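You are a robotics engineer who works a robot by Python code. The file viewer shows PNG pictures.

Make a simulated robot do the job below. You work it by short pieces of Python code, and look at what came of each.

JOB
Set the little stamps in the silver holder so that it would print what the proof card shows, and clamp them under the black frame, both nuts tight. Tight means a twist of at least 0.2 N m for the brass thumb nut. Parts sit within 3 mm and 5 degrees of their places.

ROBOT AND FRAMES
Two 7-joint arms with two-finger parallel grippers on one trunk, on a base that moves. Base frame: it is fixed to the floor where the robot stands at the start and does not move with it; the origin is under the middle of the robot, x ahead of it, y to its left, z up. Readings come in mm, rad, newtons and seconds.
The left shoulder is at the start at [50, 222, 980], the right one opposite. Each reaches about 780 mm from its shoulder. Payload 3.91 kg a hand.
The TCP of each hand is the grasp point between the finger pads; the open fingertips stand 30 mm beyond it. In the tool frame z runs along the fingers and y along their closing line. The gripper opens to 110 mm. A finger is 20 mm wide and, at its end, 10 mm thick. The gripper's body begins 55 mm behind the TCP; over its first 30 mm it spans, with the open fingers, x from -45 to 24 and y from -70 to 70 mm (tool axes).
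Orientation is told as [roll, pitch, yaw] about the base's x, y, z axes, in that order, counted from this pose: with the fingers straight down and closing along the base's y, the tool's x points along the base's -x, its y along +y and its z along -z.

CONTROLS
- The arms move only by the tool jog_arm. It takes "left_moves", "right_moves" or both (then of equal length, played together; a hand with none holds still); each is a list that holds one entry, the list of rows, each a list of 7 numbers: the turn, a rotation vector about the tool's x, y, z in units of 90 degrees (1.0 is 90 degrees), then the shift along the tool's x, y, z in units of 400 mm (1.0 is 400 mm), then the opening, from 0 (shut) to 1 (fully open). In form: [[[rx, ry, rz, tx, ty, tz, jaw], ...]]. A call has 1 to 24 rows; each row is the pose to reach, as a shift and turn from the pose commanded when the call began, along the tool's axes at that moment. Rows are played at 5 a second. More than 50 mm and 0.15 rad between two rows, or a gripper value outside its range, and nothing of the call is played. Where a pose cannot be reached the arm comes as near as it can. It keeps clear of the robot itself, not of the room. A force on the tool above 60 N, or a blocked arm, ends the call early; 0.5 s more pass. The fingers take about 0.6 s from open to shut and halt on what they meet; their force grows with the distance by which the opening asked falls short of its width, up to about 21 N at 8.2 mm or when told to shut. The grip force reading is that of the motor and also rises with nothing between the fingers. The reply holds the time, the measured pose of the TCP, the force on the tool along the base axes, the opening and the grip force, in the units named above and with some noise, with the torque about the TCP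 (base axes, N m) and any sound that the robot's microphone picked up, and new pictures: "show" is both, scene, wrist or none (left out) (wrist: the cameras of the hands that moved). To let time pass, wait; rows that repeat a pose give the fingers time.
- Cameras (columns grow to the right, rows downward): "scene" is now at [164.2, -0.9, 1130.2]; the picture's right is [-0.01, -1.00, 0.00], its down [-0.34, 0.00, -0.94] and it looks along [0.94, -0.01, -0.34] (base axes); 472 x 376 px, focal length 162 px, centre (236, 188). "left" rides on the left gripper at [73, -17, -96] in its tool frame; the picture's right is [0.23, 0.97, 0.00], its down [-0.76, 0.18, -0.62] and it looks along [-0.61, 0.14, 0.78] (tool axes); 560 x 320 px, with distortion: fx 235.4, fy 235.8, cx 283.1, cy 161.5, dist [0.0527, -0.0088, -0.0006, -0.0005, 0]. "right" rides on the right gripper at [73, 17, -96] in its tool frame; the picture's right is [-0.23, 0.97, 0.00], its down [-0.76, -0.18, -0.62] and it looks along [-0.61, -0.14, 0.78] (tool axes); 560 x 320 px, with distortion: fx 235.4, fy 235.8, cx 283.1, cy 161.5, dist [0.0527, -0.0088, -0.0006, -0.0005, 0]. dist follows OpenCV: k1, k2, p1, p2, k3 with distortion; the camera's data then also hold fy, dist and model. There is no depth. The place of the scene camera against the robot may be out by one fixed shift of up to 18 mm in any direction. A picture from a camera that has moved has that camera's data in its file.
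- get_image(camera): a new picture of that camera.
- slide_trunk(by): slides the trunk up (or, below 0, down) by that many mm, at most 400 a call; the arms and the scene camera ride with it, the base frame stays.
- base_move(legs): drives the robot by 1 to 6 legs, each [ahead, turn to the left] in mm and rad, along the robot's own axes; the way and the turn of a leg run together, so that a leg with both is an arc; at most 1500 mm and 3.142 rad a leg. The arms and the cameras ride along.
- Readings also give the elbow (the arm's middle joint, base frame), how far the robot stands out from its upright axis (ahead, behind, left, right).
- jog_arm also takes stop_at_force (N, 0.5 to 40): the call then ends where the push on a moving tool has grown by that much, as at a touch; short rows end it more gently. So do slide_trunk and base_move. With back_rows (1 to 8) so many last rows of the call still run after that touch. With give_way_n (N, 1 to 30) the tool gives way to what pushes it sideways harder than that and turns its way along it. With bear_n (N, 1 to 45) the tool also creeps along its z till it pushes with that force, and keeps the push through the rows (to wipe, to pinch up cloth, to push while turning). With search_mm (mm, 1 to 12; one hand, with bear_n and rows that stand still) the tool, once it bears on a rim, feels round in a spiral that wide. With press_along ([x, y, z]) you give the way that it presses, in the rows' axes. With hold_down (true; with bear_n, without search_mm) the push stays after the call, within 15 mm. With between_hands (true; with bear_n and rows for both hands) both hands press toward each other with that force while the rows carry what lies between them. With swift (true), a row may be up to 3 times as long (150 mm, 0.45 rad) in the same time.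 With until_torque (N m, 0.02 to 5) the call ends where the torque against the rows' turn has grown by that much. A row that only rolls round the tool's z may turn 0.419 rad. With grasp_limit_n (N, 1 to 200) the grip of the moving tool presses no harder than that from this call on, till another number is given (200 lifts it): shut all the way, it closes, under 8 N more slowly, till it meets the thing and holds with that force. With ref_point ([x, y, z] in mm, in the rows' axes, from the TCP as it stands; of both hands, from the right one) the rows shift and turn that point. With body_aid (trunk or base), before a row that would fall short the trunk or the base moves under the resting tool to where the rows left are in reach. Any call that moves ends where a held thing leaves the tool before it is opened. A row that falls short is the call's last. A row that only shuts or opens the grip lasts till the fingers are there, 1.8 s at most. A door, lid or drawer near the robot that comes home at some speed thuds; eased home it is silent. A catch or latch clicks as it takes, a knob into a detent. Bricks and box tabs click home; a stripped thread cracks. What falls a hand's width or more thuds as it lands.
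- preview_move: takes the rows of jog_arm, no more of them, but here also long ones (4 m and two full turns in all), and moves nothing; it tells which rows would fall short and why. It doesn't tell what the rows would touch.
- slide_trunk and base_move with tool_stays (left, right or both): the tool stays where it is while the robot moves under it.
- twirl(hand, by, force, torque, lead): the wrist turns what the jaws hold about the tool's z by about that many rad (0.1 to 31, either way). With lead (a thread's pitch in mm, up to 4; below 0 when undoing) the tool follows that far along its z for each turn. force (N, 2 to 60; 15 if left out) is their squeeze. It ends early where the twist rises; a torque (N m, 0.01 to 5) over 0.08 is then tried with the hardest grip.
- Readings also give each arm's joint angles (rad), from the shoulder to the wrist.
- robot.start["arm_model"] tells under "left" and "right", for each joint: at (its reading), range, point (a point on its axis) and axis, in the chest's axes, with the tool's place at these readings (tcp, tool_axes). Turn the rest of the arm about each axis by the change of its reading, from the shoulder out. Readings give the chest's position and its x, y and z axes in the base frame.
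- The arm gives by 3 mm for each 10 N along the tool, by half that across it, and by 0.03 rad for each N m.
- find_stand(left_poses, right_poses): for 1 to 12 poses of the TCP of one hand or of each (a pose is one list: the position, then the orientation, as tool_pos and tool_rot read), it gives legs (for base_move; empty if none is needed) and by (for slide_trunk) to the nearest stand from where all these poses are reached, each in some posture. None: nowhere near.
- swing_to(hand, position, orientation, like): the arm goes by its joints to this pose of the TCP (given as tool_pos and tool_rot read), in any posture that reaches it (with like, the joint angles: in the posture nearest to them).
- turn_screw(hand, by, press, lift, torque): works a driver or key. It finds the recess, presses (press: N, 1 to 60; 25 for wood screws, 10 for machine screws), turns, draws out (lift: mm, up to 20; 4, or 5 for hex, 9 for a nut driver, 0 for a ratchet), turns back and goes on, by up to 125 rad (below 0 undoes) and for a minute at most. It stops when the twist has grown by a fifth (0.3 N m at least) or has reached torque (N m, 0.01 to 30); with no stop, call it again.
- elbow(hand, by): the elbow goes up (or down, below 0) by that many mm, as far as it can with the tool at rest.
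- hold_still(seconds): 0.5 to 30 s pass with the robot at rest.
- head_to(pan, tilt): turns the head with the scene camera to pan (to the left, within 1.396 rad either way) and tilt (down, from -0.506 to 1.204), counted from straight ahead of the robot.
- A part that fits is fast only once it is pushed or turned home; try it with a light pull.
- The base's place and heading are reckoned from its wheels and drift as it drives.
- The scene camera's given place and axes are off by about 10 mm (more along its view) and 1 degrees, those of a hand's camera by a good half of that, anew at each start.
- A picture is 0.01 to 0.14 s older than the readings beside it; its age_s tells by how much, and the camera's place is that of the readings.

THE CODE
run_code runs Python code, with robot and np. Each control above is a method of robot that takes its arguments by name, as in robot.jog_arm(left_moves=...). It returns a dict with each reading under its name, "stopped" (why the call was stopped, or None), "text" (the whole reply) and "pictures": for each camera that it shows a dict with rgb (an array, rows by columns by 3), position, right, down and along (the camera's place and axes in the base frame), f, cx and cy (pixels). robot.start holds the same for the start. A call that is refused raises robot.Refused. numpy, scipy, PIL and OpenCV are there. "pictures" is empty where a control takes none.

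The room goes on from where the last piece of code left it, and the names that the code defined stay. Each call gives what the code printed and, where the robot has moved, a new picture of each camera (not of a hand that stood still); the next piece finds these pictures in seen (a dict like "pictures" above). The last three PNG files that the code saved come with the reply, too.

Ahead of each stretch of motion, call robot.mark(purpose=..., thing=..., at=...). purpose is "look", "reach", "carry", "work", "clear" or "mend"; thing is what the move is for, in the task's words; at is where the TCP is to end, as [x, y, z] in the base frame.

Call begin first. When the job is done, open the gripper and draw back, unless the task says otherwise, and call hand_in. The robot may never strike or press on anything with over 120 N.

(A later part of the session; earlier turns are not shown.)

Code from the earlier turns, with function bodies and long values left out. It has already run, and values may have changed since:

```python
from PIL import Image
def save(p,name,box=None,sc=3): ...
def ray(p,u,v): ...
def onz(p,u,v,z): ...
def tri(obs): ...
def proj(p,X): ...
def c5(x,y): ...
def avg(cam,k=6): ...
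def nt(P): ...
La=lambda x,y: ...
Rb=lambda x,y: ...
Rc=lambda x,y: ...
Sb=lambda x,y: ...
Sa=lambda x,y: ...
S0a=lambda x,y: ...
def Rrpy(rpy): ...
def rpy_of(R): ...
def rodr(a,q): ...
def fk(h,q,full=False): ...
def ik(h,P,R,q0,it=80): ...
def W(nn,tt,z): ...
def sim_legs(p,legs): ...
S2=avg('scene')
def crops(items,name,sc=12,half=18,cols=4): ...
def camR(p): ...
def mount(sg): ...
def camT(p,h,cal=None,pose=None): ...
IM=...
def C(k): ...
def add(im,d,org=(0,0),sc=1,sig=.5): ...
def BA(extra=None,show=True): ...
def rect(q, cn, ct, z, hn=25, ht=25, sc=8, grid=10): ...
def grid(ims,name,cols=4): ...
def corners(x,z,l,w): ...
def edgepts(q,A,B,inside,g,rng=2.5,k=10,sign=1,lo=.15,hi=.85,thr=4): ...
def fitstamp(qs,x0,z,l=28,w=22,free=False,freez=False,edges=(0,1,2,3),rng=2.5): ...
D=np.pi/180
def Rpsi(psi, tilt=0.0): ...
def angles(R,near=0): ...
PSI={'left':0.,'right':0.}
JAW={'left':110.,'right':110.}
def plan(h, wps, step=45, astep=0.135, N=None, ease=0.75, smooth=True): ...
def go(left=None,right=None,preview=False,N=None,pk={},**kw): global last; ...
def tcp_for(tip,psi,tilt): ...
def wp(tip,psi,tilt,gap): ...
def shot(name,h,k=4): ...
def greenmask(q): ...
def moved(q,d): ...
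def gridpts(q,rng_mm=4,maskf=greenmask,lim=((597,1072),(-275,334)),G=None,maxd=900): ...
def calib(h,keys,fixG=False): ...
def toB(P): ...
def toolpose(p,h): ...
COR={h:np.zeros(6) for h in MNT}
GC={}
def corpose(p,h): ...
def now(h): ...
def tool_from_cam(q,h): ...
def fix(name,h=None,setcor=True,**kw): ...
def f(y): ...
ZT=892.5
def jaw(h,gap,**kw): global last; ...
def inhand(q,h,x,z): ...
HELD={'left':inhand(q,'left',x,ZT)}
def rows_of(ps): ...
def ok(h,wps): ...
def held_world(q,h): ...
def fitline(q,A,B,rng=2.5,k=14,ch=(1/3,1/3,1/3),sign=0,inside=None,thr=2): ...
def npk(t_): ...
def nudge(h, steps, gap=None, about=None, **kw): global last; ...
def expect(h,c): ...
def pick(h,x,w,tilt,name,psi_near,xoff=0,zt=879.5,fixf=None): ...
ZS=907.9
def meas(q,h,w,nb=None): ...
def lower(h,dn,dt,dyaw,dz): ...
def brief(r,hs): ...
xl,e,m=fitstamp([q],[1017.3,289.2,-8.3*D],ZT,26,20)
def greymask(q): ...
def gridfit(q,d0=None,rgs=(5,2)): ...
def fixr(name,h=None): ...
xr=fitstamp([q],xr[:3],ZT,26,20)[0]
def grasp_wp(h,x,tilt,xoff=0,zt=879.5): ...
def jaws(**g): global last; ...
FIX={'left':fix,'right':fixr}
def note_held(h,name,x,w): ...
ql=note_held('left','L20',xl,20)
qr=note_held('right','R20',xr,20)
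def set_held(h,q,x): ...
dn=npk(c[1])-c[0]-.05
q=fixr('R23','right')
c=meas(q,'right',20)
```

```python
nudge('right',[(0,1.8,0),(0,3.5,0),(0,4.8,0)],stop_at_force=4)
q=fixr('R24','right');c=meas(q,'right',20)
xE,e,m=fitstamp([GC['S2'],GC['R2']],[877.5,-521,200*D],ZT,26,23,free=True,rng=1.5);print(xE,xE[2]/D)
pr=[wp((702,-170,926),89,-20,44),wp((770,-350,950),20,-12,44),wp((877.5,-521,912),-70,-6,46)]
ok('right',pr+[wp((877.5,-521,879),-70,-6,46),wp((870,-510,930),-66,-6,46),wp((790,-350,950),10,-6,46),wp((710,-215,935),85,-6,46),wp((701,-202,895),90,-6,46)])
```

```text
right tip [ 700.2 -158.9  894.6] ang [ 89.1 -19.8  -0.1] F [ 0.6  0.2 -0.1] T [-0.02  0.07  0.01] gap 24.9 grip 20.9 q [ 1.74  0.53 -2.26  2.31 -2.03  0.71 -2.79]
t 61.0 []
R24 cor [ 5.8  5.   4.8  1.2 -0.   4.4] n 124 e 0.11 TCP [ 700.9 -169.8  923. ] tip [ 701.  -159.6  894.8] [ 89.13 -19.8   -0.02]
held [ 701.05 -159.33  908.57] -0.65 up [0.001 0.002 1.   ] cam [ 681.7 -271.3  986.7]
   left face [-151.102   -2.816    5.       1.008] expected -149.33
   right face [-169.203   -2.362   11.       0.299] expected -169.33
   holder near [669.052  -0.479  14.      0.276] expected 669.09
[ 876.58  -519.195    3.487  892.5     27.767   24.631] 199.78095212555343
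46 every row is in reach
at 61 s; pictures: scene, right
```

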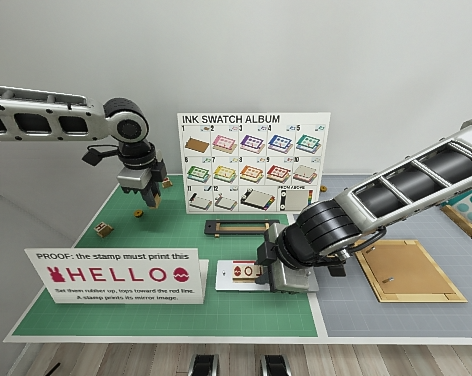

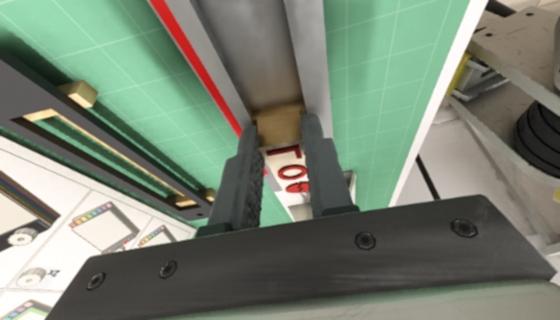

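```python
robot.mark(purpose='clear',thing='first L stamp',at=toB(pr[0]))
jaw('right',44)
robot.mark(purpose='carry',thing='second L stamp (right hand on to the E stamp)',at=toB(wp((700.8,-182,893),-90,8,0)))
expect('left',(5.2,3.9,2.3,2,-.7,.4))
pr[-1]=wp((877,-520,912),-70,-6,46)
go(left=[wp((790,-90,958),-91,8,0),wp((708,-189,934),-90.4,8,0),wp((701,-188.5,903.5),-90.4,8,0)],right=pr)
q=fix('L25','left');c=meas(q,'left',20,(-159.8,20))
Image.fromarray(rect(q,701,-170,884,40,70,10)).save('a.png')
qr=fixr('R25','right');xE,e,m=fitstamp([qr],[877,-520,200*D],ZT,26,23,free=True,rng=3.5);print(xE,xE[2]/D,e,m)
Image.fromarray(rect(qr,877,-520,ZT,sc=12)).save('b.png')
```

```text
right tip [ 701.3 -159.6  894.9] ang [ 89.1 -19.8  -0. ] F [ 0.2  0.4 -0.6] T [ 0.01 -0.   -0.02] gap 44.1 grip 0.0 q [ 1.74  0.53 -2.26  2.31 -2.03  0.71 -2.79]
t 61.5 []
left tip [ 700.8 -186.5  904.1] ang [-90.7   8.1   0.2] F [0.9 0.3 0.7] T [ 0.01  0.01 -0.02] gap 24.8 grip 21.0 q [ 1.62 -0.15 -1.94  1.76  1.6  -1.32  0.31]
right tip [ 876.3 -520.3  912.8] ang [-70.1  -5.9  -0.1] F [ 0.8 -0.6  0.3] T [ 0.03 -0.04  0.02] gap 46.7 grip 0.1 q [ 1.76  1.12 -2.13  1.63 -1.62  1.19 -1.41]
t 67.3 []
L25 cor [4.9 4.2 0.7 1.5 1.8 0.4] n 96 e 0.11 TCP [ 700.5 -190.5  932.3] tip [ 700.3 -186.2  902.6] [-90.66   8.1    0.34]
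held [ 700.25 -183.96  917.36] -0.66 up [ 0.015 -0.004  1.   ] cam [ 688.8 -130.7 1035.6]
   left face [-174.32    -0.213   14.       0.064] expected -173.96
   right face [-194.083   -0.329   14.       0.074] expected -193.96
   holder near [668.976  -0.614  12.      0.079] expected 668.92
   neighbour [ 701.256 -159.074] -0.88 0.18 30 line 700.9774838536777
R25 cor [ 3.7  0.2  2.3  1.5 -0.   4.4] n 126 e 0.1 TCP [ 873.1 -522.2  940.2] tip [ 874.2 -525.1  910.4] [-70.1   -5.86  -0.12]
[ 889.456 -517.758    3.518  892.5     15.964   29.418] 201.56063970146081 0.32 14
at 67 s; pictures: scene, right, left, a.png, b.png
```

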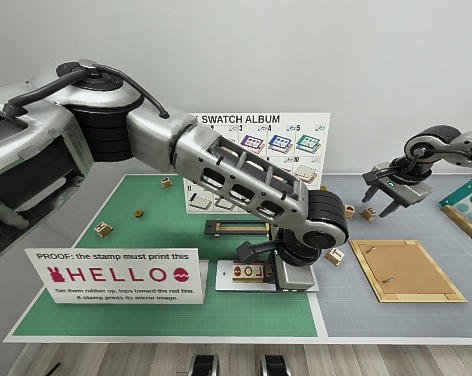

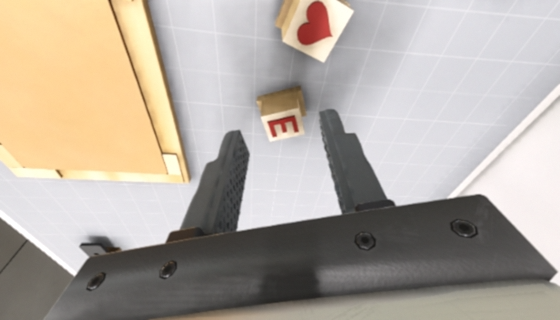

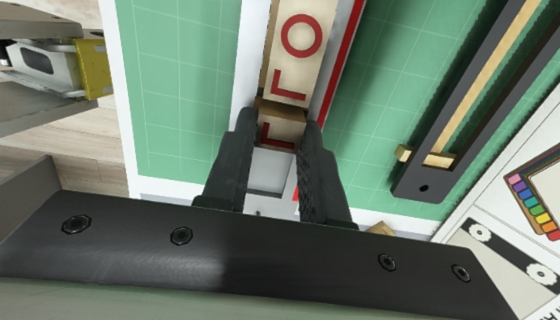

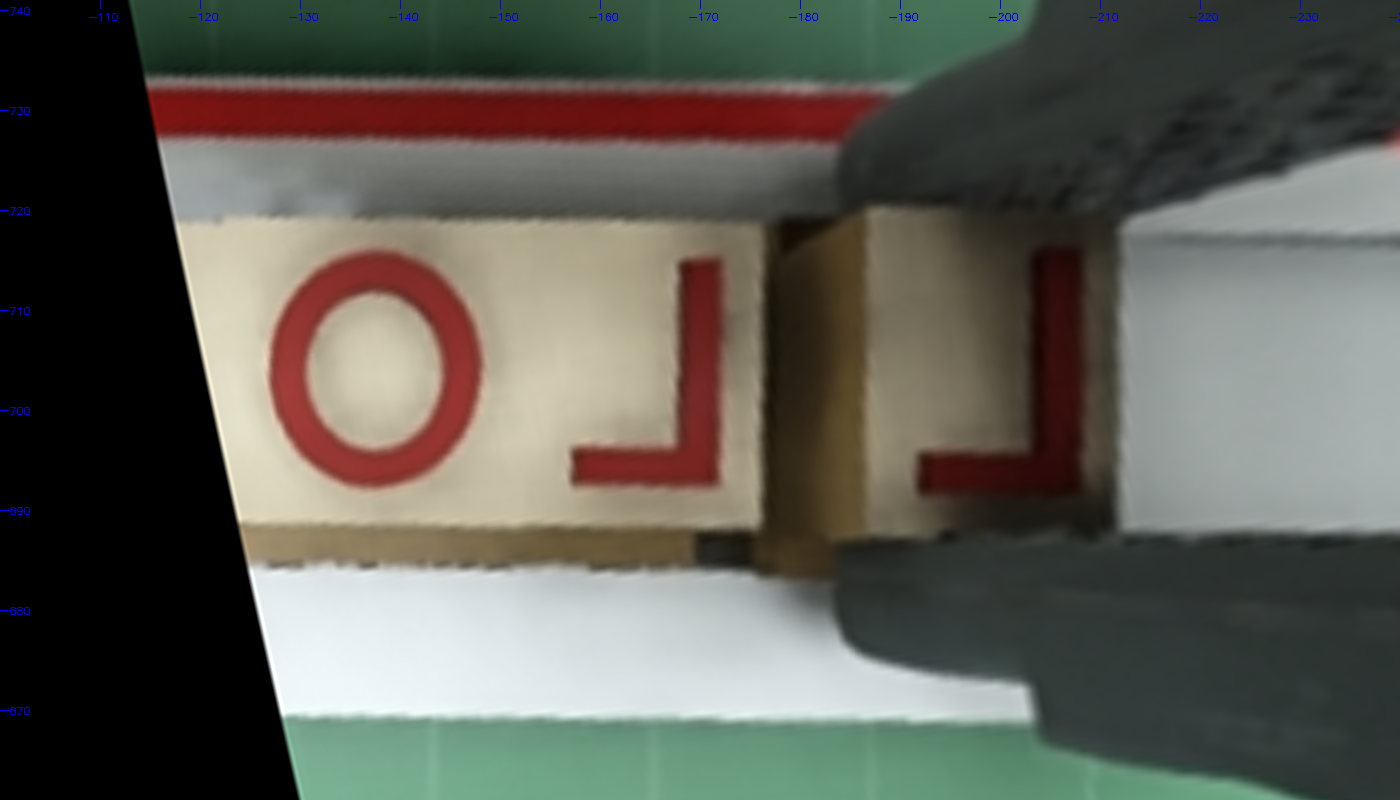

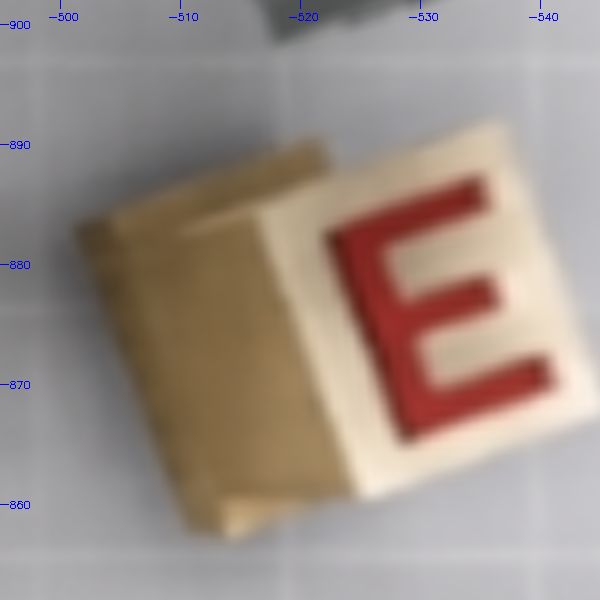

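```python
lower('left',.45,1.5,0,c[2]-ZS)
q=fix('L26','left');c=meas(q,'left',20,(-159.8,20))
Image.fromarray(rect(q,701,-200,884,40,100,7)).save('a.png')
qr=fixr('R26','right');xE,e,m=fitstamp([qr],[876,-531,198*D],ZT,26,22,free=True,rng=3.5);print(xE,xE[2]/D,e,m)
shot('S26','scene');crops([(S2,360,212),(IM['S26'][0],360,212)],'b.png',sc=10,half=26,cols=2)
```

```text
left tip [ 701.9 -184.8  897.8] ang [-90.7   8.1   0.3] F [-0.6  0.9  0.2] T [0.02 0.02 0.02] gap 24.8 grip 20.6 q [ 1.61 -0.15 -1.95  1.76  1.59 -1.32  0.3 ]
t 68.9 ['stopped in row 6 (left hand): the force on the tool changed by as much']
L26 cor [4.6 4.5 2.  0.2 2.  1.2] n 94 e 0.1 TCP [ 701.8 -188.7  928.8] tip [ 701.6 -184.5  899.1] [-90.68   8.04   0.34]
held [ 701.55 -182.26  913.92] -0.68 up [ 0.015 -0.003  1.   ] cam [ 690.1 -128.9 1032.1]
   left face [-172.586   -0.269   14.       0.055] expected -172.26
   right face [-192.397   -0.418   14.       0.071] expected -192.26
   holder near [668.91   -0.658  13.      0.245] expected 668.93
   neighbour [ 701.209 -159.059] -0.88 0.18 30 line 700.9775867062716
R26 cor [ 3.4  0.2  2.9  2.  -0.2  6.1] n 128 e 0.11 TCP [ 872.9 -521.1  940.4] tip [ 874.1 -524.   910.6] [-69.94  -5.91  -0.16]
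[ 876.129 -529.818    3.497  892.5     25.895   21.936] 200.35864021628603 0.24 40
at 69 s; pictures: scene, left, a.png, b.png
```

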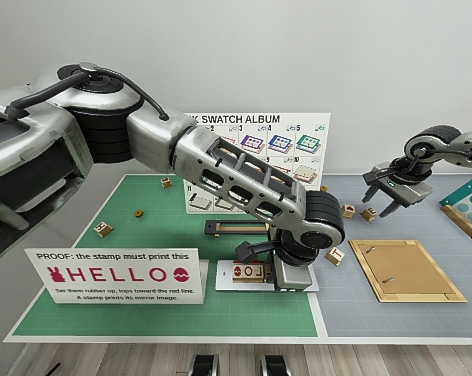

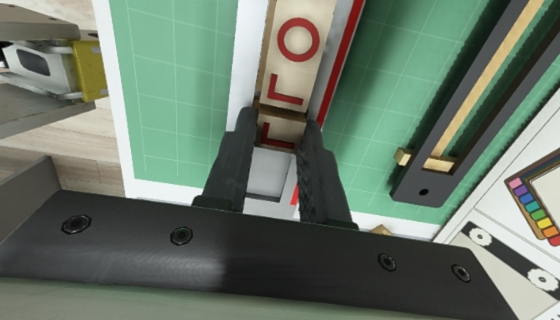

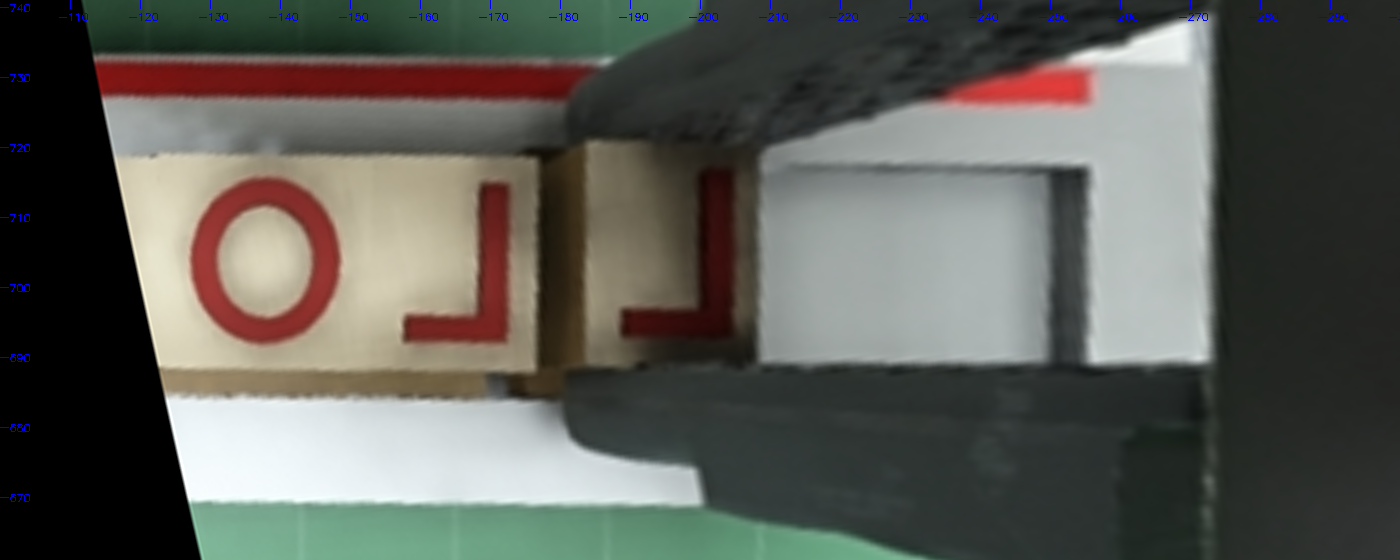

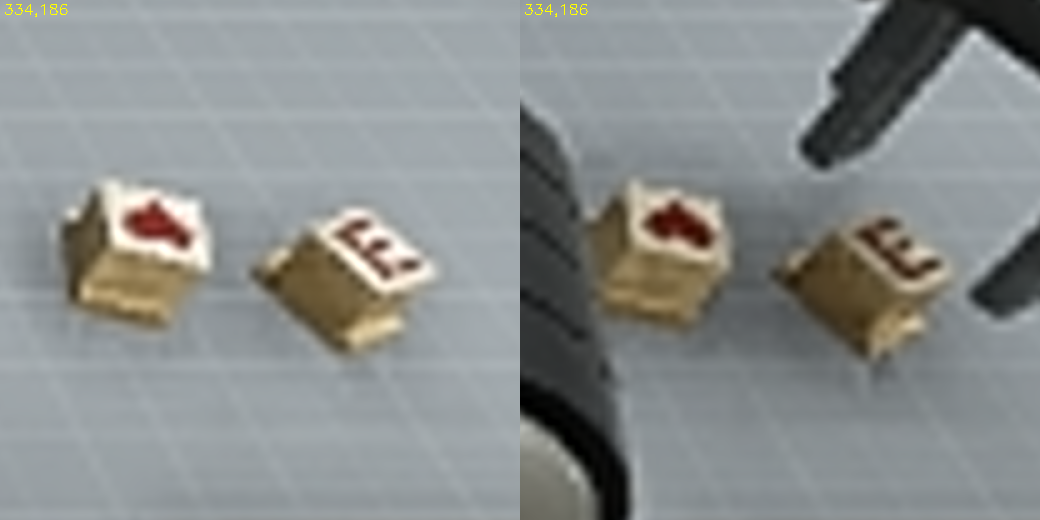

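```python
nudge('left',[(-.4,0,-.8),(-.8,0,-1.2),(-1.1,0,-1.7),(-1.1,0,-2.6),(-.9,0,-3.8),(-.8,0,-5),(-.8,0,-6.1)],stop_at_force=9)
q=fix('L27','left');c=meas(q,'left',20)
if c[2]<909.5:
    gp=-169.3-(c[1]+9.7);print(gp)
    nudge('left',[(0,gp*.4,0),(0,gp*.8,0),(0,gp+.5,0)],stop_at_force=4)
    q=fix('L28','left');c=meas(q,'left',20)
Image.fromarray(rect(q,701,-200,884,40,100,7)).save('a.png')
```

```text
left tip [ 700.2 -186.6  892.5] ang [-90.6   8.    0.5] F [-1.6 -1.4  1.4] T [0.04 0.04 0.03] gap 24.8 grip 21.2 q [ 1.6  -0.15 -1.96  1.74  1.58 -1.31  0.3 ]
t 70.7 []
L27 cor [ -0.    6.6  -7.2 -83.1 -21.2  17. ] n 52 e 0.41 TCP [ 695.8 -188.8  913. ] tip [ 696.2 -187.1  883. ] [-89.73   3.2   -0.81]
held [ 695.8  -183.56  897.59] 0.23 up [-0.005  0.081  0.997] cam [ 681.1 -120.6 1010.6]
   left face [-173.524    0.046   14.       0.052] expected -173.56
   right face [-194.212   -0.176   14.       0.073] expected -193.56
   holder near None expected 668.92
4.55552903180444
left tip [ 696.  -181.3  884. ] ang [-89.2   3.   -1.1] F [-3.4 -1.3 -0.4] T [-0.1   0.12 -0.05] gap 24.8 grip 20.9 q [ 1.6  -0.13 -1.96  1.77  1.57 -1.3   0.32]
t 71.7 []
L28 cor [ -2.5   4.3  -5.1 -56.2 -46.4  28.2] n 53 e 0.35 TCP [ 692.9 -185.1  916.1] tip [ 694.2 -182.8  886.3] [-88.51   4.5   -2.49]
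held [ 693.26 -179.58  900.87] 1.46 up [-0.036  0.058  0.998] cam [ 674.  -119.7 1014.8]
   left face [-169.461   -1.443   14.       0.453] expected -169.58
   right face [-190.086   -0.028   14.       0.073] expected -189.58
   holder near [669.245  -1.659   5.      0.446] expected 668.95
at 72 s; pictures: scene, left, a.png
```

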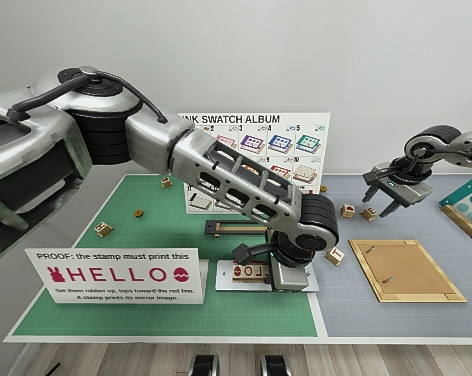

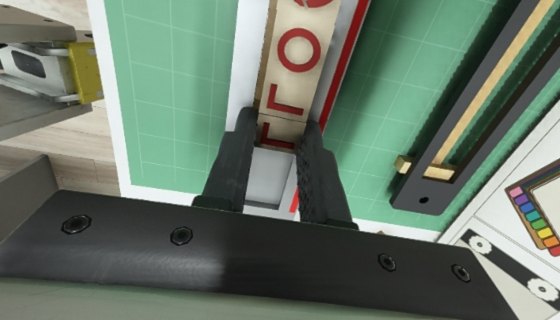

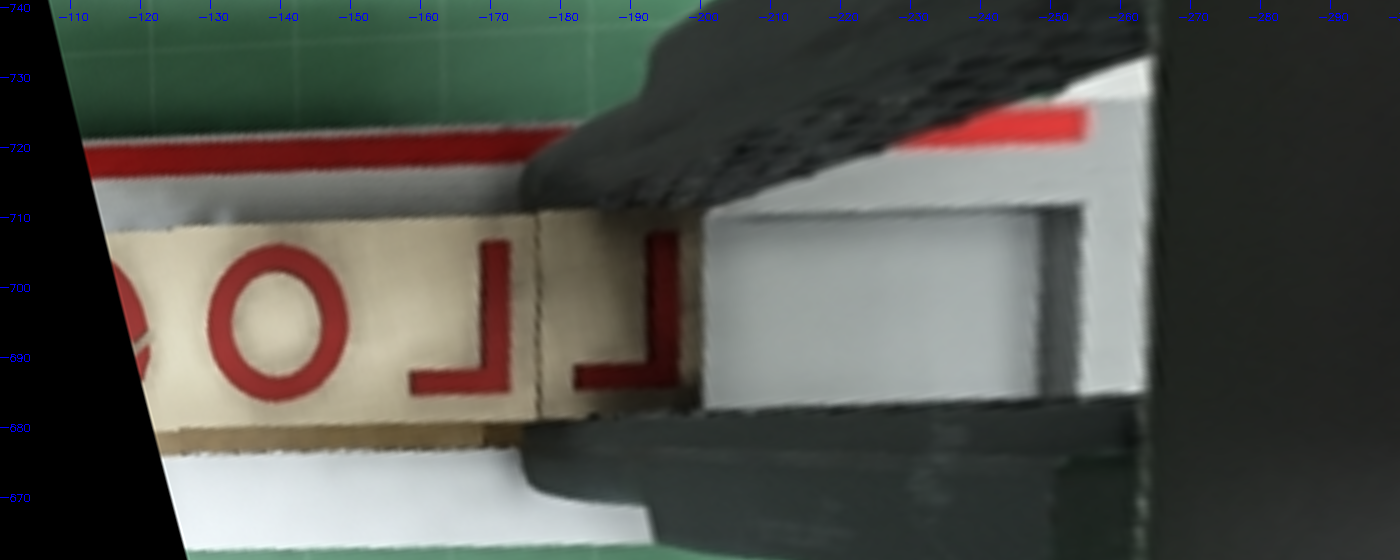

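```python
fix0=fix
def fix(name,h=None):
    if h: shot(name,h)
    h=IM[name][1];c0=COR[h].copy();best=None
    for off in((0,0),(4,0),(-4,0),(0,4),(0,-4),(5,5),(-5,-5),(5,-5),(-5,5)):
        d0=np.r_[c0[:3]+[*off,0],0,0,0]
        try: d,g,e=gridfit(C(name),d0,(6,3,2))
        except Exception: continue
        if e<.17 and np.abs(d[3:]).max()<.015: return fix0(name,d0=d,rgs=(2,))
    raise RuntimeError('grid fit failed')
FIX={'left':fix,'right':fix}
expect('left',(5,4.4,2.3,1,1,.5))
q=fix('L28');c=meas(q,'left',20)
print('pocket end',fitline(q,(692,-255.3,884),(715,-255.4,884)))
Image.fromarray(rect(q,701,-200,884,40,100,7)).save('a.png')
print('bunny',fitstamp([GC['L3']],[1016.3,152,118.5*D],ZT,26,19.5,free=True),fitstamp([GC['L2']],[1016.3,152,118.5*D],ZT,26,19.5,free=True))
```

```text
L28 cor [ 5.8  4.5  2.5  0.7  0.3 -1. ] n 90 e 0.09 TCP [ 701.3 -184.9  923.7] tip [ 701.2 -180.8  894. ] [-90.25   7.79   0.16]
held [ 701.1  -178.5   908.79] -0.25 up [0.012 0.001 1.   ] cam [ 688.9 -124.7 1026.7]
   left face [-168.893   -0.739   14.       0.392] expected -168.5
   right face [-188.665   -0.086   14.       0.066] expected -188.5
   holder near [668.929  -0.47   13.      0.432] expected 668.96
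pocket end [-255.57    -0.179   14.       0.108]
bunny (array([1015.833,  151.606,    2.086,  892.5  ,   26.495,   19.108]), 0.22, 38) (array([1016.271,  151.867,    2.066,  892.5  ,   27.647,   21.168]), 0.11, 40)
at 72 s; pictures: a.png
```

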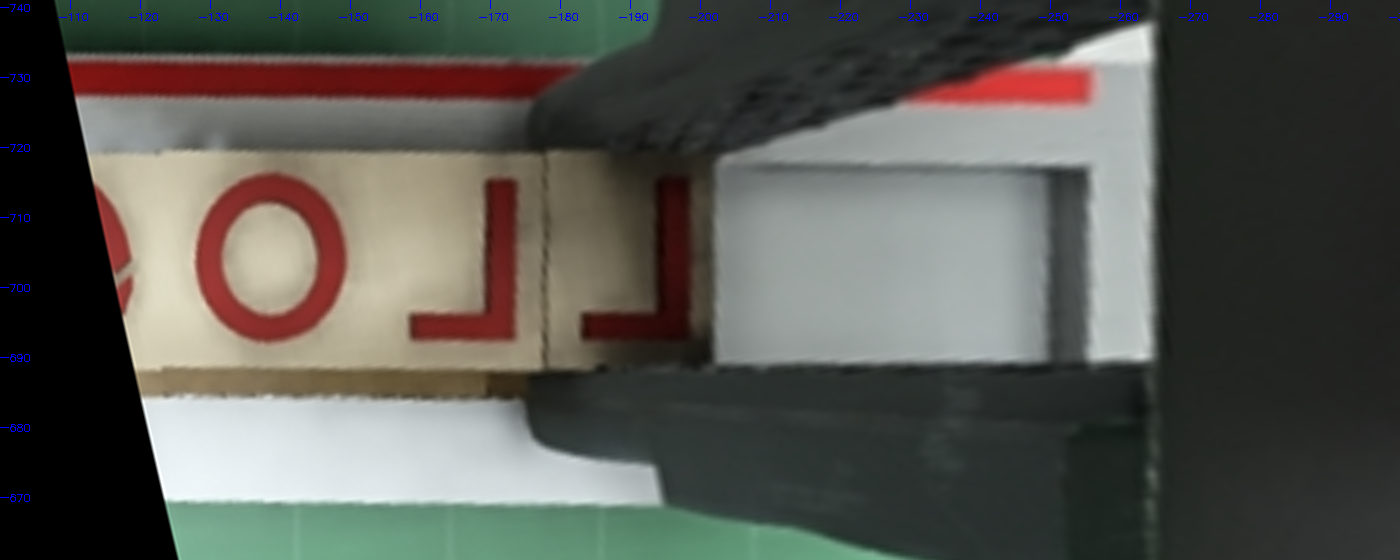

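```python
qr=fix('R28','right');xE=fitstamp([qr],xE[:3],ZT,26,22)[0];print(xE)
robot.mark(purpose='reach',thing='E stamp',at=toB(grasp_wp('right',xE,-6,.8)))
go(right=[grasp_wp('right',xE,-6,.8)],pk=dict(step=14))
jaws(left=44,right=0)
qr=fix('R29','right');set_held('right',qr,xE)
assert 23<last['right_finger_gap']<27
robot.mark(purpose='carry',thing='E stamp (left hand on to the H stamp)',at=toB(wp((700.7,-200,895),90,-6,0)))
expect('right',(5.2,5.6,4.2,1.2,1.4,4.4));expect('left',(1,1,2,0,0,0))
go(left=[wp((698,-185,926),-90,7,44),wp((795,-55,962),-98,5,44),wp((835,170,955),-112,1,44),wp((822.5,277.2,910),-119,0,44)],
   right=[wp((872,-520,928),-66,-6,0),wp((790,-350,952),10,-6,0),wp((710,-217,935),84,-6,0),wp((700.7,-208,905),89.6,-6,0)])
q=fix('R30','right');c=meas(q,'right',22)
Image.fromarray(rect(q,701,-210,884,40,70,10)).save('a.png')
ql=fix('L30','left');xH,e,m=fitstamp([ql],[822.5,277.2,-29*D],ZT,26,24.5,free=True,rng=3.5);print(xH,xH[2]/D,e,m)
Image.fromarray(rect(ql,822.5,277,ZT,sc=12)).save('b.png')
```

```text
R28 cor [ 3.4  0.3  2.9  2.3 -0.4  6.7] n 92 e 0.1 TCP [ 872.8 -521.2  940.5] tip [ 874.  -524.1  910.7] [-69.91  -5.89  -0.2 ]
[ 876.153 -529.819    3.494  892.5     26.      22.   ]
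right tip [ 875.6 -529.9  879.4] ang [-69.9  -5.8  -0.3] F [ 1.  -0.7 -0.1] T [ 0.02 -0.04  0.04] gap 46.7 grip 0.1 q [ 1.68  1.09 -2.13  1.57 -1.63  1.12 -1.42]
t 72.9 []
left tip [ 702.9 -180.8  894.9] ang [-90.3   7.9   0.1] F [0.4 0.  0. ] T [ 0.01 -0.06 -0.01] gap 43.9 grip 0.0 q [ 1.6  -0.13 -1.96  1.77  1.57 -1.3   0.31]
right tip [ 875.5 -528.3  879.8] ang [-69.9  -5.9  -0.2] F [-0.7 -0.7  0. ] T [ 0.03 -0.01  0.05] gap 25.3 grip 21.0 q [ 1.68  1.1  -2.13  1.57 -1.63  1.12 -1.42]
t 73.6 []
R29 cor [ 4.2  0.2  3.9  1.5 -0.4  6.5] n 90 e 0.1 TCP [ 875.1 -525.5  910.7] tip [ 876.3 -528.4  880.9] [-69.94  -5.99  -0.19]
held right [-2.51 -0.61 18.55]
left tip [822.4 278.5 907.9] ang [-119.     0.2   -0.1] F [-0.6  0.  -0.1] T [-0.03  0.04  0.  ] gap 43.9 grip 0.0 q [ 1.76  1.3  -2.1   1.78  1.55 -1.22 -1.6 ]
right tip [ 700.2 -210.9  901.8] ang [89.8 -5.9 -0.4] F [-0.5 -0.9 -0.9] T [-0.05  0.02  0.  ] gap 25.3 grip 20.8 q [ 1.68  0.61 -2.11  2.33 -1.86  1.06 -2.94]
t 79.2 []
R30 cor [ 5.6  6.2  3.9  1.5 -1.   4. ] n 112 e 0.08 TCP [ 700.8 -213.4  931.3] tip [ 700.6 -210.3  901.5] [89.78 -5.89 -0.29]
held [ 700.71 -208.96  913.11] -0.22 up [0.002 0.002 1.   ] cam [ 683.2 -296.8 1017.7]
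   left face [-197.356   -0.121   13.       0.188] expected -197.96
   right face [-219.101   -0.412   14.       0.059] expected -219.96
   holder near [668.676  -0.422  14.      0.242] expected 668.75
L30 cor [ 1.6 -2.7  3.5 -0.4 -2.7  2.6] n 303 e 0.1 TCP [822.9 274.7 939.4] tip [823.1 274.8 909.4] [-118.88    0.2    -0.28]
[822.552 276.786  -0.507 892.5    25.766  23.853] -29.030375278191485 0.11 40
at 79 s; pictures: scene, right, left, a.png, b.png
```

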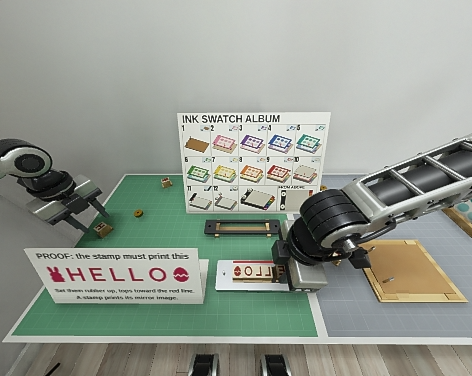

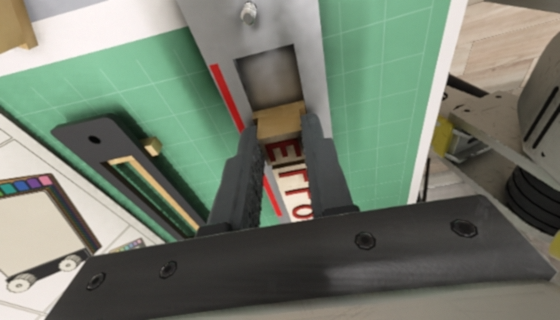

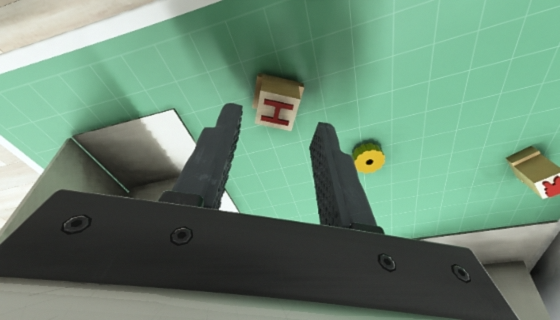

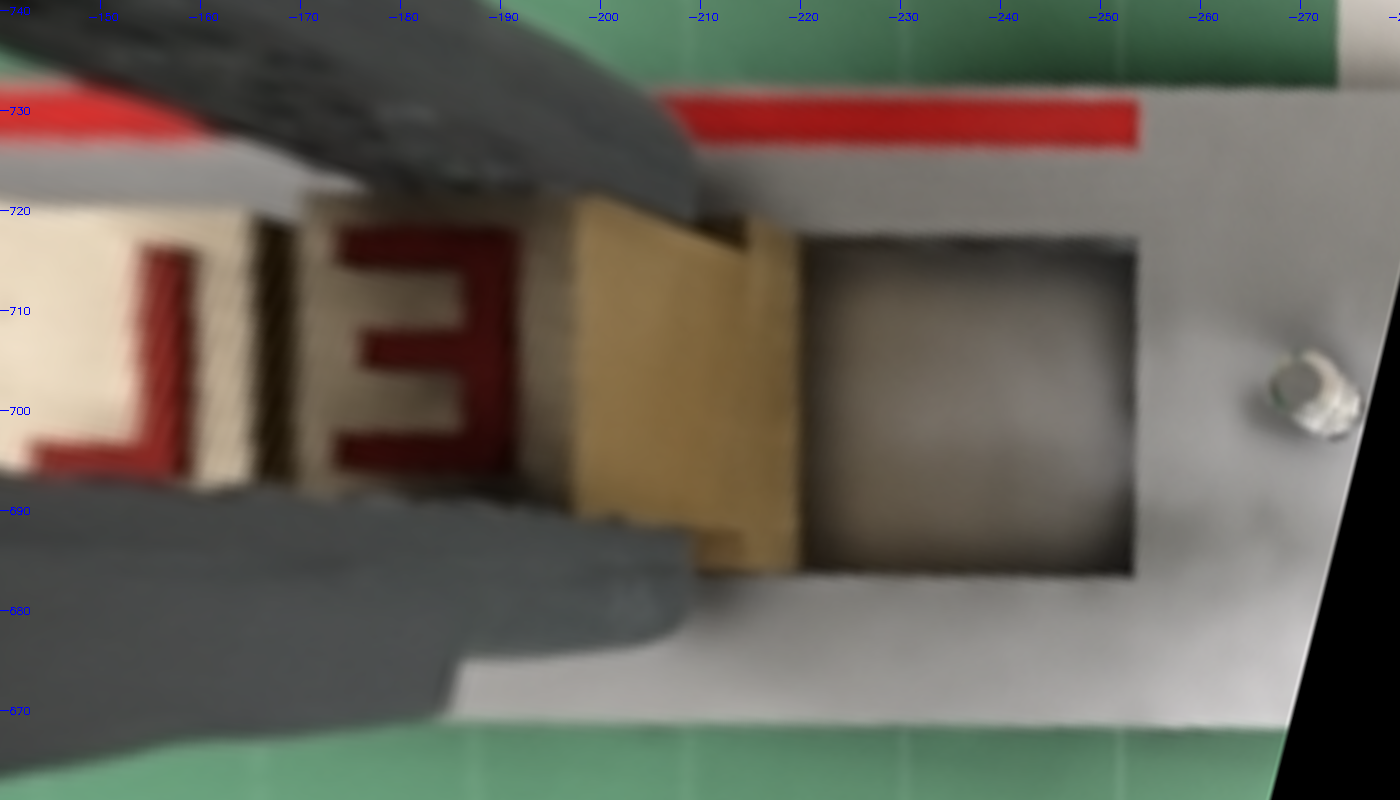

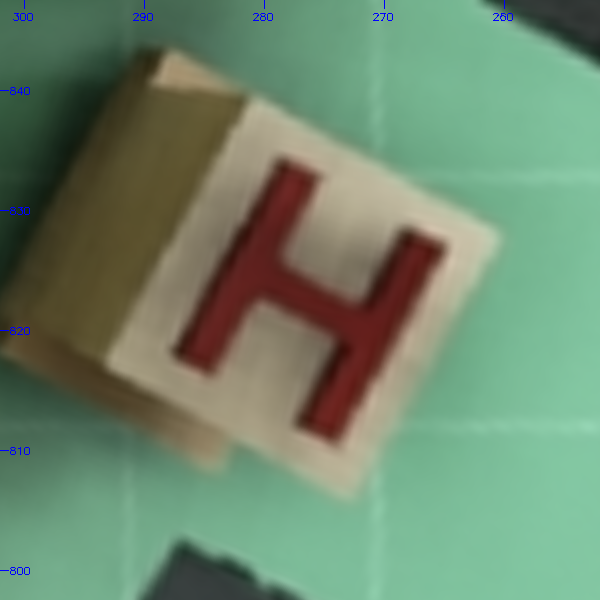

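```python
lower('right',-.05,0,-.15,c[2]-ZS)
q=fix('R31','right');c=meas(q,'right',22)
if c[2]<909.5:
    gp=-188.9-(c[1]+11.2);print(gp)
    nudge('right',[(0,gp*f,0) for f in(.3,.6,.85)]+[(0,gp+.4,0)],stop_at_force=4)
    q=fix('R32','right');c=meas(q,'right',22)
Image.fromarray(rect(q,701,-200,ZS,30,80,9)).save('a.png')
```

```text
right tip [ 701.8 -209.1  895.3] ang [89.8 -5.9 -0.2] F [ 0.2 -0.  -0.5] T [0.01 0.01 0.01] gap 25.3 grip 21.3 q [ 1.66  0.6  -2.12  2.33 -1.88  1.06 -2.93]
t 81.1 ['stopped in row 6 (right hand): the force on the tool changed by as muc']
R31 cor [ 4.3  6.7  4.9  2.9 -1.9  2. ] n 109 e 0.08 TCP [ 700.6 -211.7  926.1] tip [ 700.5 -208.6  896.3] [89.65 -5.97 -0.12]
held [ 700.56 -207.25  907.93] -0.35 up [-0.001  0.     1.   ] cam [ 682.5 -295.2 1012.3]
   left face [-195.616    0.313   12.       0.072] expected -196.25
   right face [-217.38    -0.642   14.       0.095] expected -218.25
   holder near [668.625  -0.62   14.      0.31 ] expected 668.76
7.147229604471335
right tip [ 699.4 -199.8  897. ] ang [89.5 -6.  -0.4] F [-3.1 -2.  -0.1] T [-0.07  0.12 -0.05] gap 25.3 grip 21.3 q [ 1.66  0.57 -2.1   2.31 -1.87  1.07 -2.92]
t 82.3 []
R32 cor [ 5.7  5.4  4.3  0.2 -1.5  3.3] n 110 e 0.07 TCP [ 700.9 -204.2  926.3] tip [ 700.8 -201.2  896.4] [89.6  -5.8  -0.39]
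held [ 700.84 -199.85  908.05] -0.4 up [0.003 0.003 1.   ] cam [ 683.2 -287.5 1012.8]
   left face [-189.261    5.319    4.       0.433] expected -188.85
   right face [-209.974   -0.834   14.       0.081] expected -210.85
   holder near [668.708  -0.571  14.      0.334] expected 668.81
at 82 s; pictures: scene, right, a.png
```

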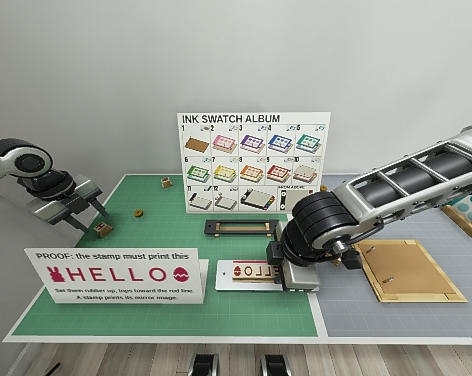

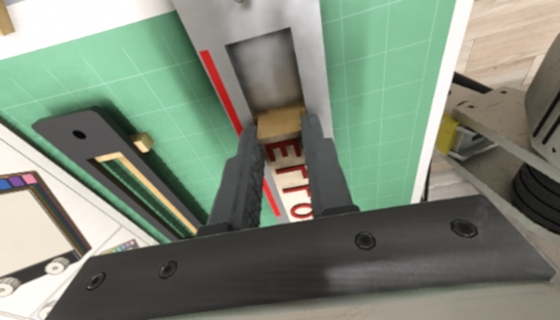

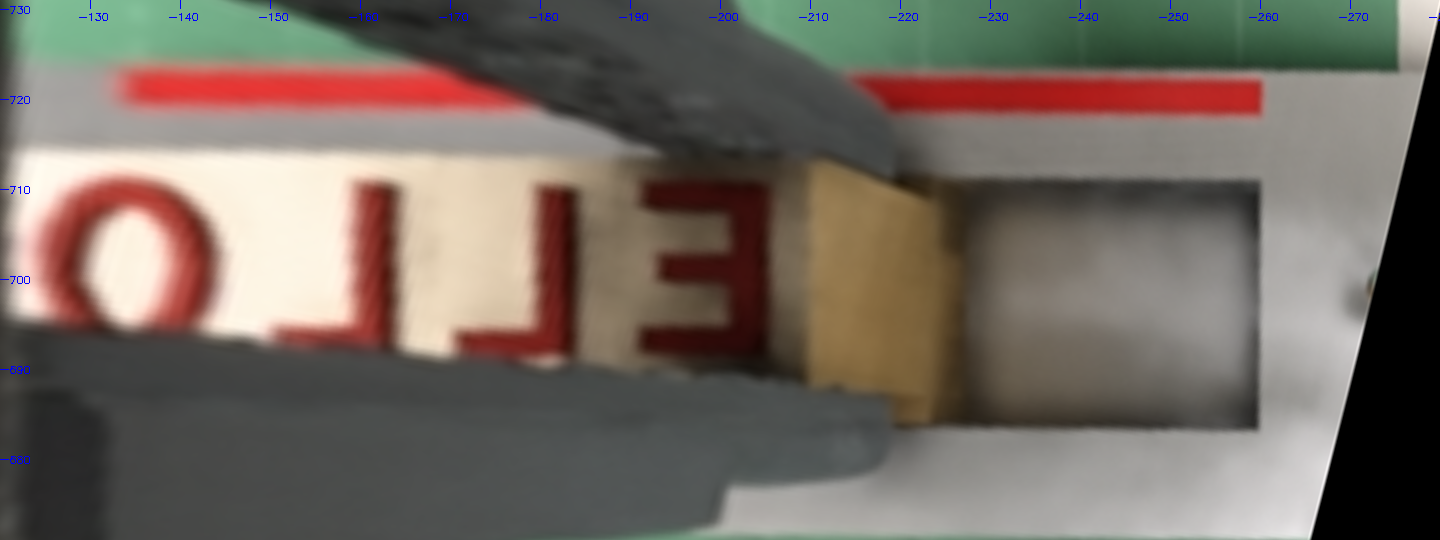

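```python
ql=fix('L32','left');xH=fitstamp([ql],xH[:3],ZT,26,24)[0];print(xH)
robot.mark(purpose='reach',thing='H stamp',at=toB(grasp_wp('left',xH,0,-.5)))
go(left=[grasp_wp('left',xH,0,-.5)],pk=dict(step=14))
jaws(left=0,right=44)
ql=fix('L33','left');set_held('left',ql,xH)
assert 23<last['left_finger_gap']<27
expect('left',(5,4.4,2,1,1,.5))
pl=[wp((826,270,928),-117,0,0),wp((832,100,958),-106,0,0),wp((790,-110,955),-96,0,0),wp((710,-229,935),-90.6,0,0),wp((700,-229,907),-90.4,0,0)]
pr=[wp((703,-208,928),88,-6,44),wp((745,-370,950),30,-3,60),wp((790,-450,960),-45,0,64)]
if ok('right',pr):
    robot.mark(purpose='carry',thing='H stamp',at=toB(wp((700.5,-222.5,895),-90,0,0)))
    go(left=pl,right=pr)
    q=fix('L34','left');c=meas(q,'left',24)
    Image.fromarray(rect(q,701,-210,885.4,40,80,9)).save('a.png')
```

```text
L32 cor [ 1.6 -2.8  3.6 -0.1 -2.8  2.5] n 304 e 0.1 TCP [822.8 274.3 939.8] tip [823.  274.4 909.8] [-118.81    0.27   -0.25]
[822.534 276.741  -0.506 892.5    26.     24.   ]
left tip [821.1 277.1 879.9] ang [-118.8    0.2   -0.3] F [ 0.3 -0.2 -0.3] T [ 0.01 -0.    0.01] gap 43.9 grip 0.0 q [ 1.68  1.27 -2.12  1.74  1.53 -1.13 -1.6 ]
t 83.4 []
left tip [822.9 277.3 879.1] ang [-118.8    0.    -0.1] F [ 0.2 -0.4 -0.5] T [-0.    0.04  0.  ] gap 25.0 grip 20.5 q [ 1.68  1.27 -2.12  1.74  1.53 -1.13 -1.61]
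right tip [ 702.5 -201.2  896.9] ang [89.6 -5.8  0.1] F [0.5 0.2 0.2] T [-0.   -0.01  0.03] gap 43.8 grip 0.2 q [ 1.66  0.57 -2.1   2.31 -1.88  1.07 -2.91]
t 84.3 []
L33 cor [ 1.1 -3.   3.4  0.2  1.9  0.6] n 208 e 0.09 TCP [822.3 277.1 909. ] tip [822.2 277.  879. ] [-118.87   -0.11    0.1 ]
held left [-0.13  0.42 16.48]
20 every row is in reach
left tip [ 698.  -230.1  910.7] ang [-90.6  -0.    0.3] F [ 0.4  0.2 -0.2] T [-0.04  0.01 -0.03] gap 25.0 grip 21.3 q [ 1.62 -0.18 -1.91  1.73  1.57 -1.22  0.32]
right tip [ 789.7 -451.1  958.5] ang [-45.4   0.2   0.2] F [-0.8 -0.7 -0.4] T [-0.05  0.01  0.  ] gap 64.7 grip 0.0 q [ 1.92  1.32 -2.11  2.07 -1.59  1.35 -1.62]
t 88.7 []
L34 cor [ 5.2  5.9  0.8  1.1 -2.2  0.7] n 96 e 0.1 TCP [ 698.3 -228.6  939.5] tip [ 698.3 -228.6  909.5] [-90.54  -0.02   0.11]
held [ 698.11 -228.73  923.04] -0.54 up [ 0.    -0.002  1.   ] cam [ 686.3 -154.9 1033.4]
   left face [-216.832   -0.151   12.       0.457] expected -216.73
   right face [-240.498   -0.73    14.       0.472] expected -240.73
   holder near [668.681  -0.003  13.      0.444] expected 668.61
at 89 s; pictures: scene, right, left, a.png
```

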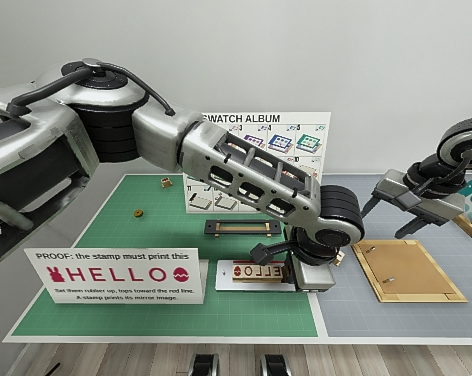

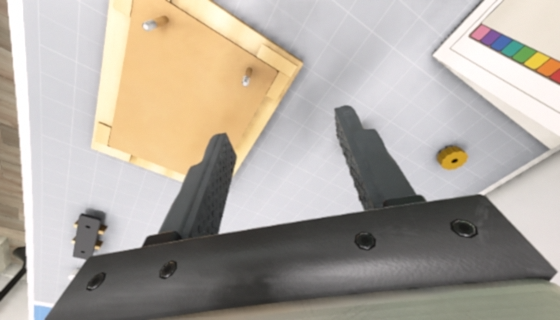

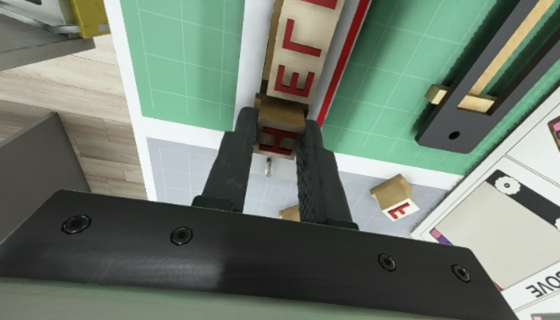

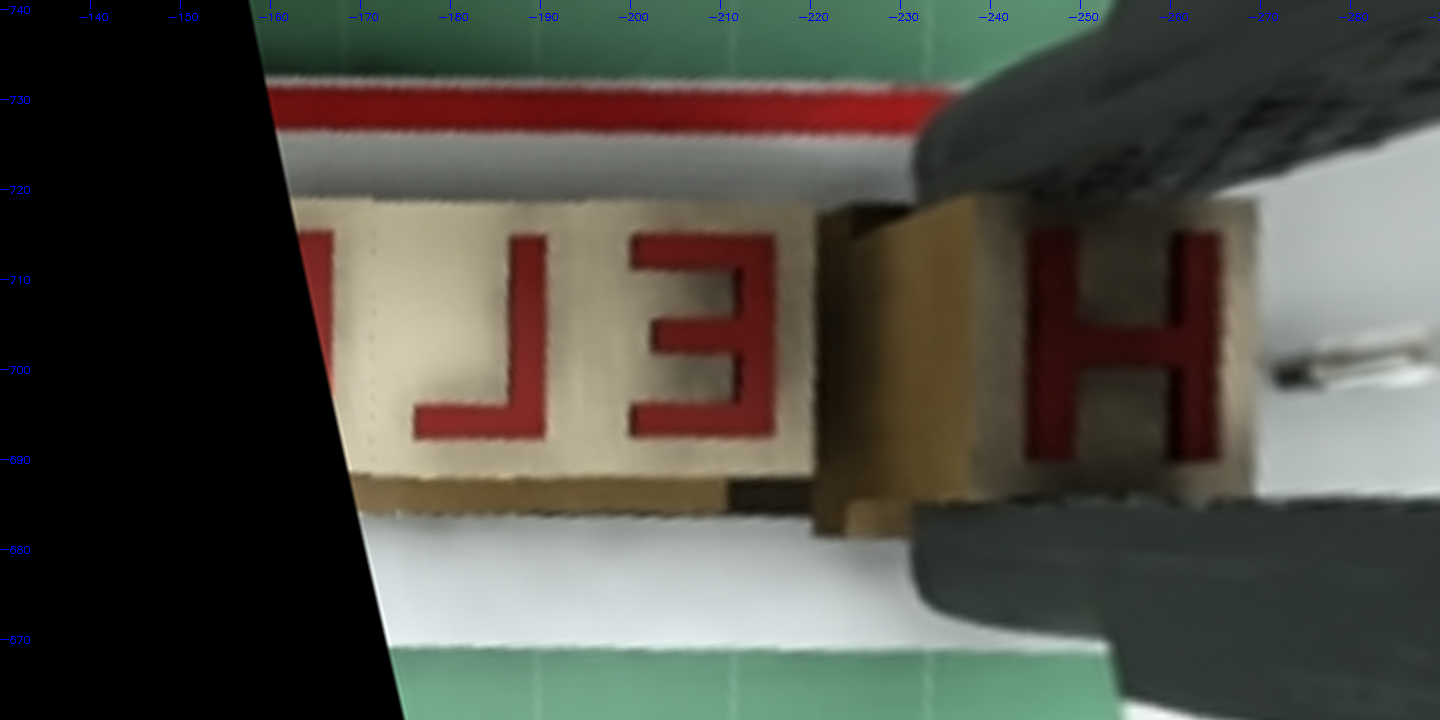

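```python
nudge('left',[(1,1.7,-3,0),(2.0,3.5,-7.0,0)])
q=fix('L35','left');c=meas(q,'left',24)
dn=npk(c[1])-c[0]-.1;print('dn',dn)
assert abs(dn)<2 and c[2]<919
lower('left',dn,0,0,c[2]-ZS)
q=fix('L36','left');c=meas(q,'left',24)
if c[2]<909.8:
    gp=-210.5-(c[1]+11.9);print(gp)
    nudge('left',[(0,gp*f,0) for f in(.4,.8)]+[(0,gp+.5,0)],stop_at_force=4)
    q=fix('L37','left');c=meas(q,'left',24)
Image.fromarray(rect(q,701,-215,ZS,30,70,9)).save('a.png')
```

```text
left tip [ 700.4 -225.   901.5] ang [-90.6  -0.1   0. ] F [ 0.7  0.1 -0.8] T [-0.   -0.02  0.01] gap 25.0 grip 21.2 q [ 1.61 -0.17 -1.92  1.73  1.55 -1.21  0.31]
t 89.5 []
L35 cor [ 5.3  5.9  2.3 -0.1 -3.   2.3] n 95 e 0.08 TCP [ 700.6 -225.   932.9] tip [ 700.6 -225.1  902.9] [-90.54  -0.19  -0.01]
held [ 700.41 -225.15  916.46] -0.54 up [-0.002  0.001  1.   ] cam [ 688.3 -151.  1026.6]
   left face [-213.127   -1.132   13.       0.077] expected -213.15
   right face [-236.958   -0.807   14.       0.083] expected -237.15
   holder near [668.51   -0.372  13.      0.081] expected 668.63
dn 0.0037077158100601026
left tip [ 700.5 -226.1  895.3] ang [-90.5  -0.1  -0. ] F [1.  0.4 0.4] T [-0.01 -0.03  0.04] gap 25.0 grip 21.5 q [ 1.59 -0.18 -1.94  1.72  1.54 -1.2   0.32]
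t 91.7 ['stopped in row 8 (left hand): the force on the tool changed by as much']
L36 cor [ 5.2  6.5  1.6  0.9 -1.   1.3] n 91 e 0.1 TCP [ 700.3 -225.4  924.6] tip [ 700.2 -225.4  894.6] [-90.57  -0.08   0.1 ]
held [ 700.07 -225.54  908.12] -0.57 up [-0.    -0.001  1.   ] cam [ 688.2 -151.6 1018.4]
   left face [-213.577   -0.815   14.       0.065] expected -213.54
   right face [-237.344   -0.926   13.       0.182] expected -237.54
   holder near [668.545  -0.596  12.      0.303] expected 668.63
3.144456177169104
left tip [ 699.7 -220.6  894.4] ang [-90.6  -0.1   0.1] F [ 1.   0.1 -0.8] T [ 0.   -0.03  0.04] gap 25.0 grip 20.5 q [ 1.59 -0.16 -1.94  1.74  1.53 -1.2   0.32]
t 92.6 []
L37 cor [ 5.7  5.   1.9  1.7 -0.7  1.9] n 88 e 0.08 TCP [ 700.3 -222.1  924.6] tip [ 700.2 -222.1  894.6] [-90.56  -0.09   0.07]
held [ 700.05 -222.22  908.14] -0.56 up [-0.001 -0.     1.   ] cam [ 688.1 -148.3 1018.4]
   left face [-210.458   -1.257    7.       0.59 ] expected -210.22
   right face [-236.02    -0.301    6.       0.716] expected -234.22
   holder near [668.555  -0.608  12.      0.301] expected 668.65
at 93 s; pictures: scene, left, a.png
```

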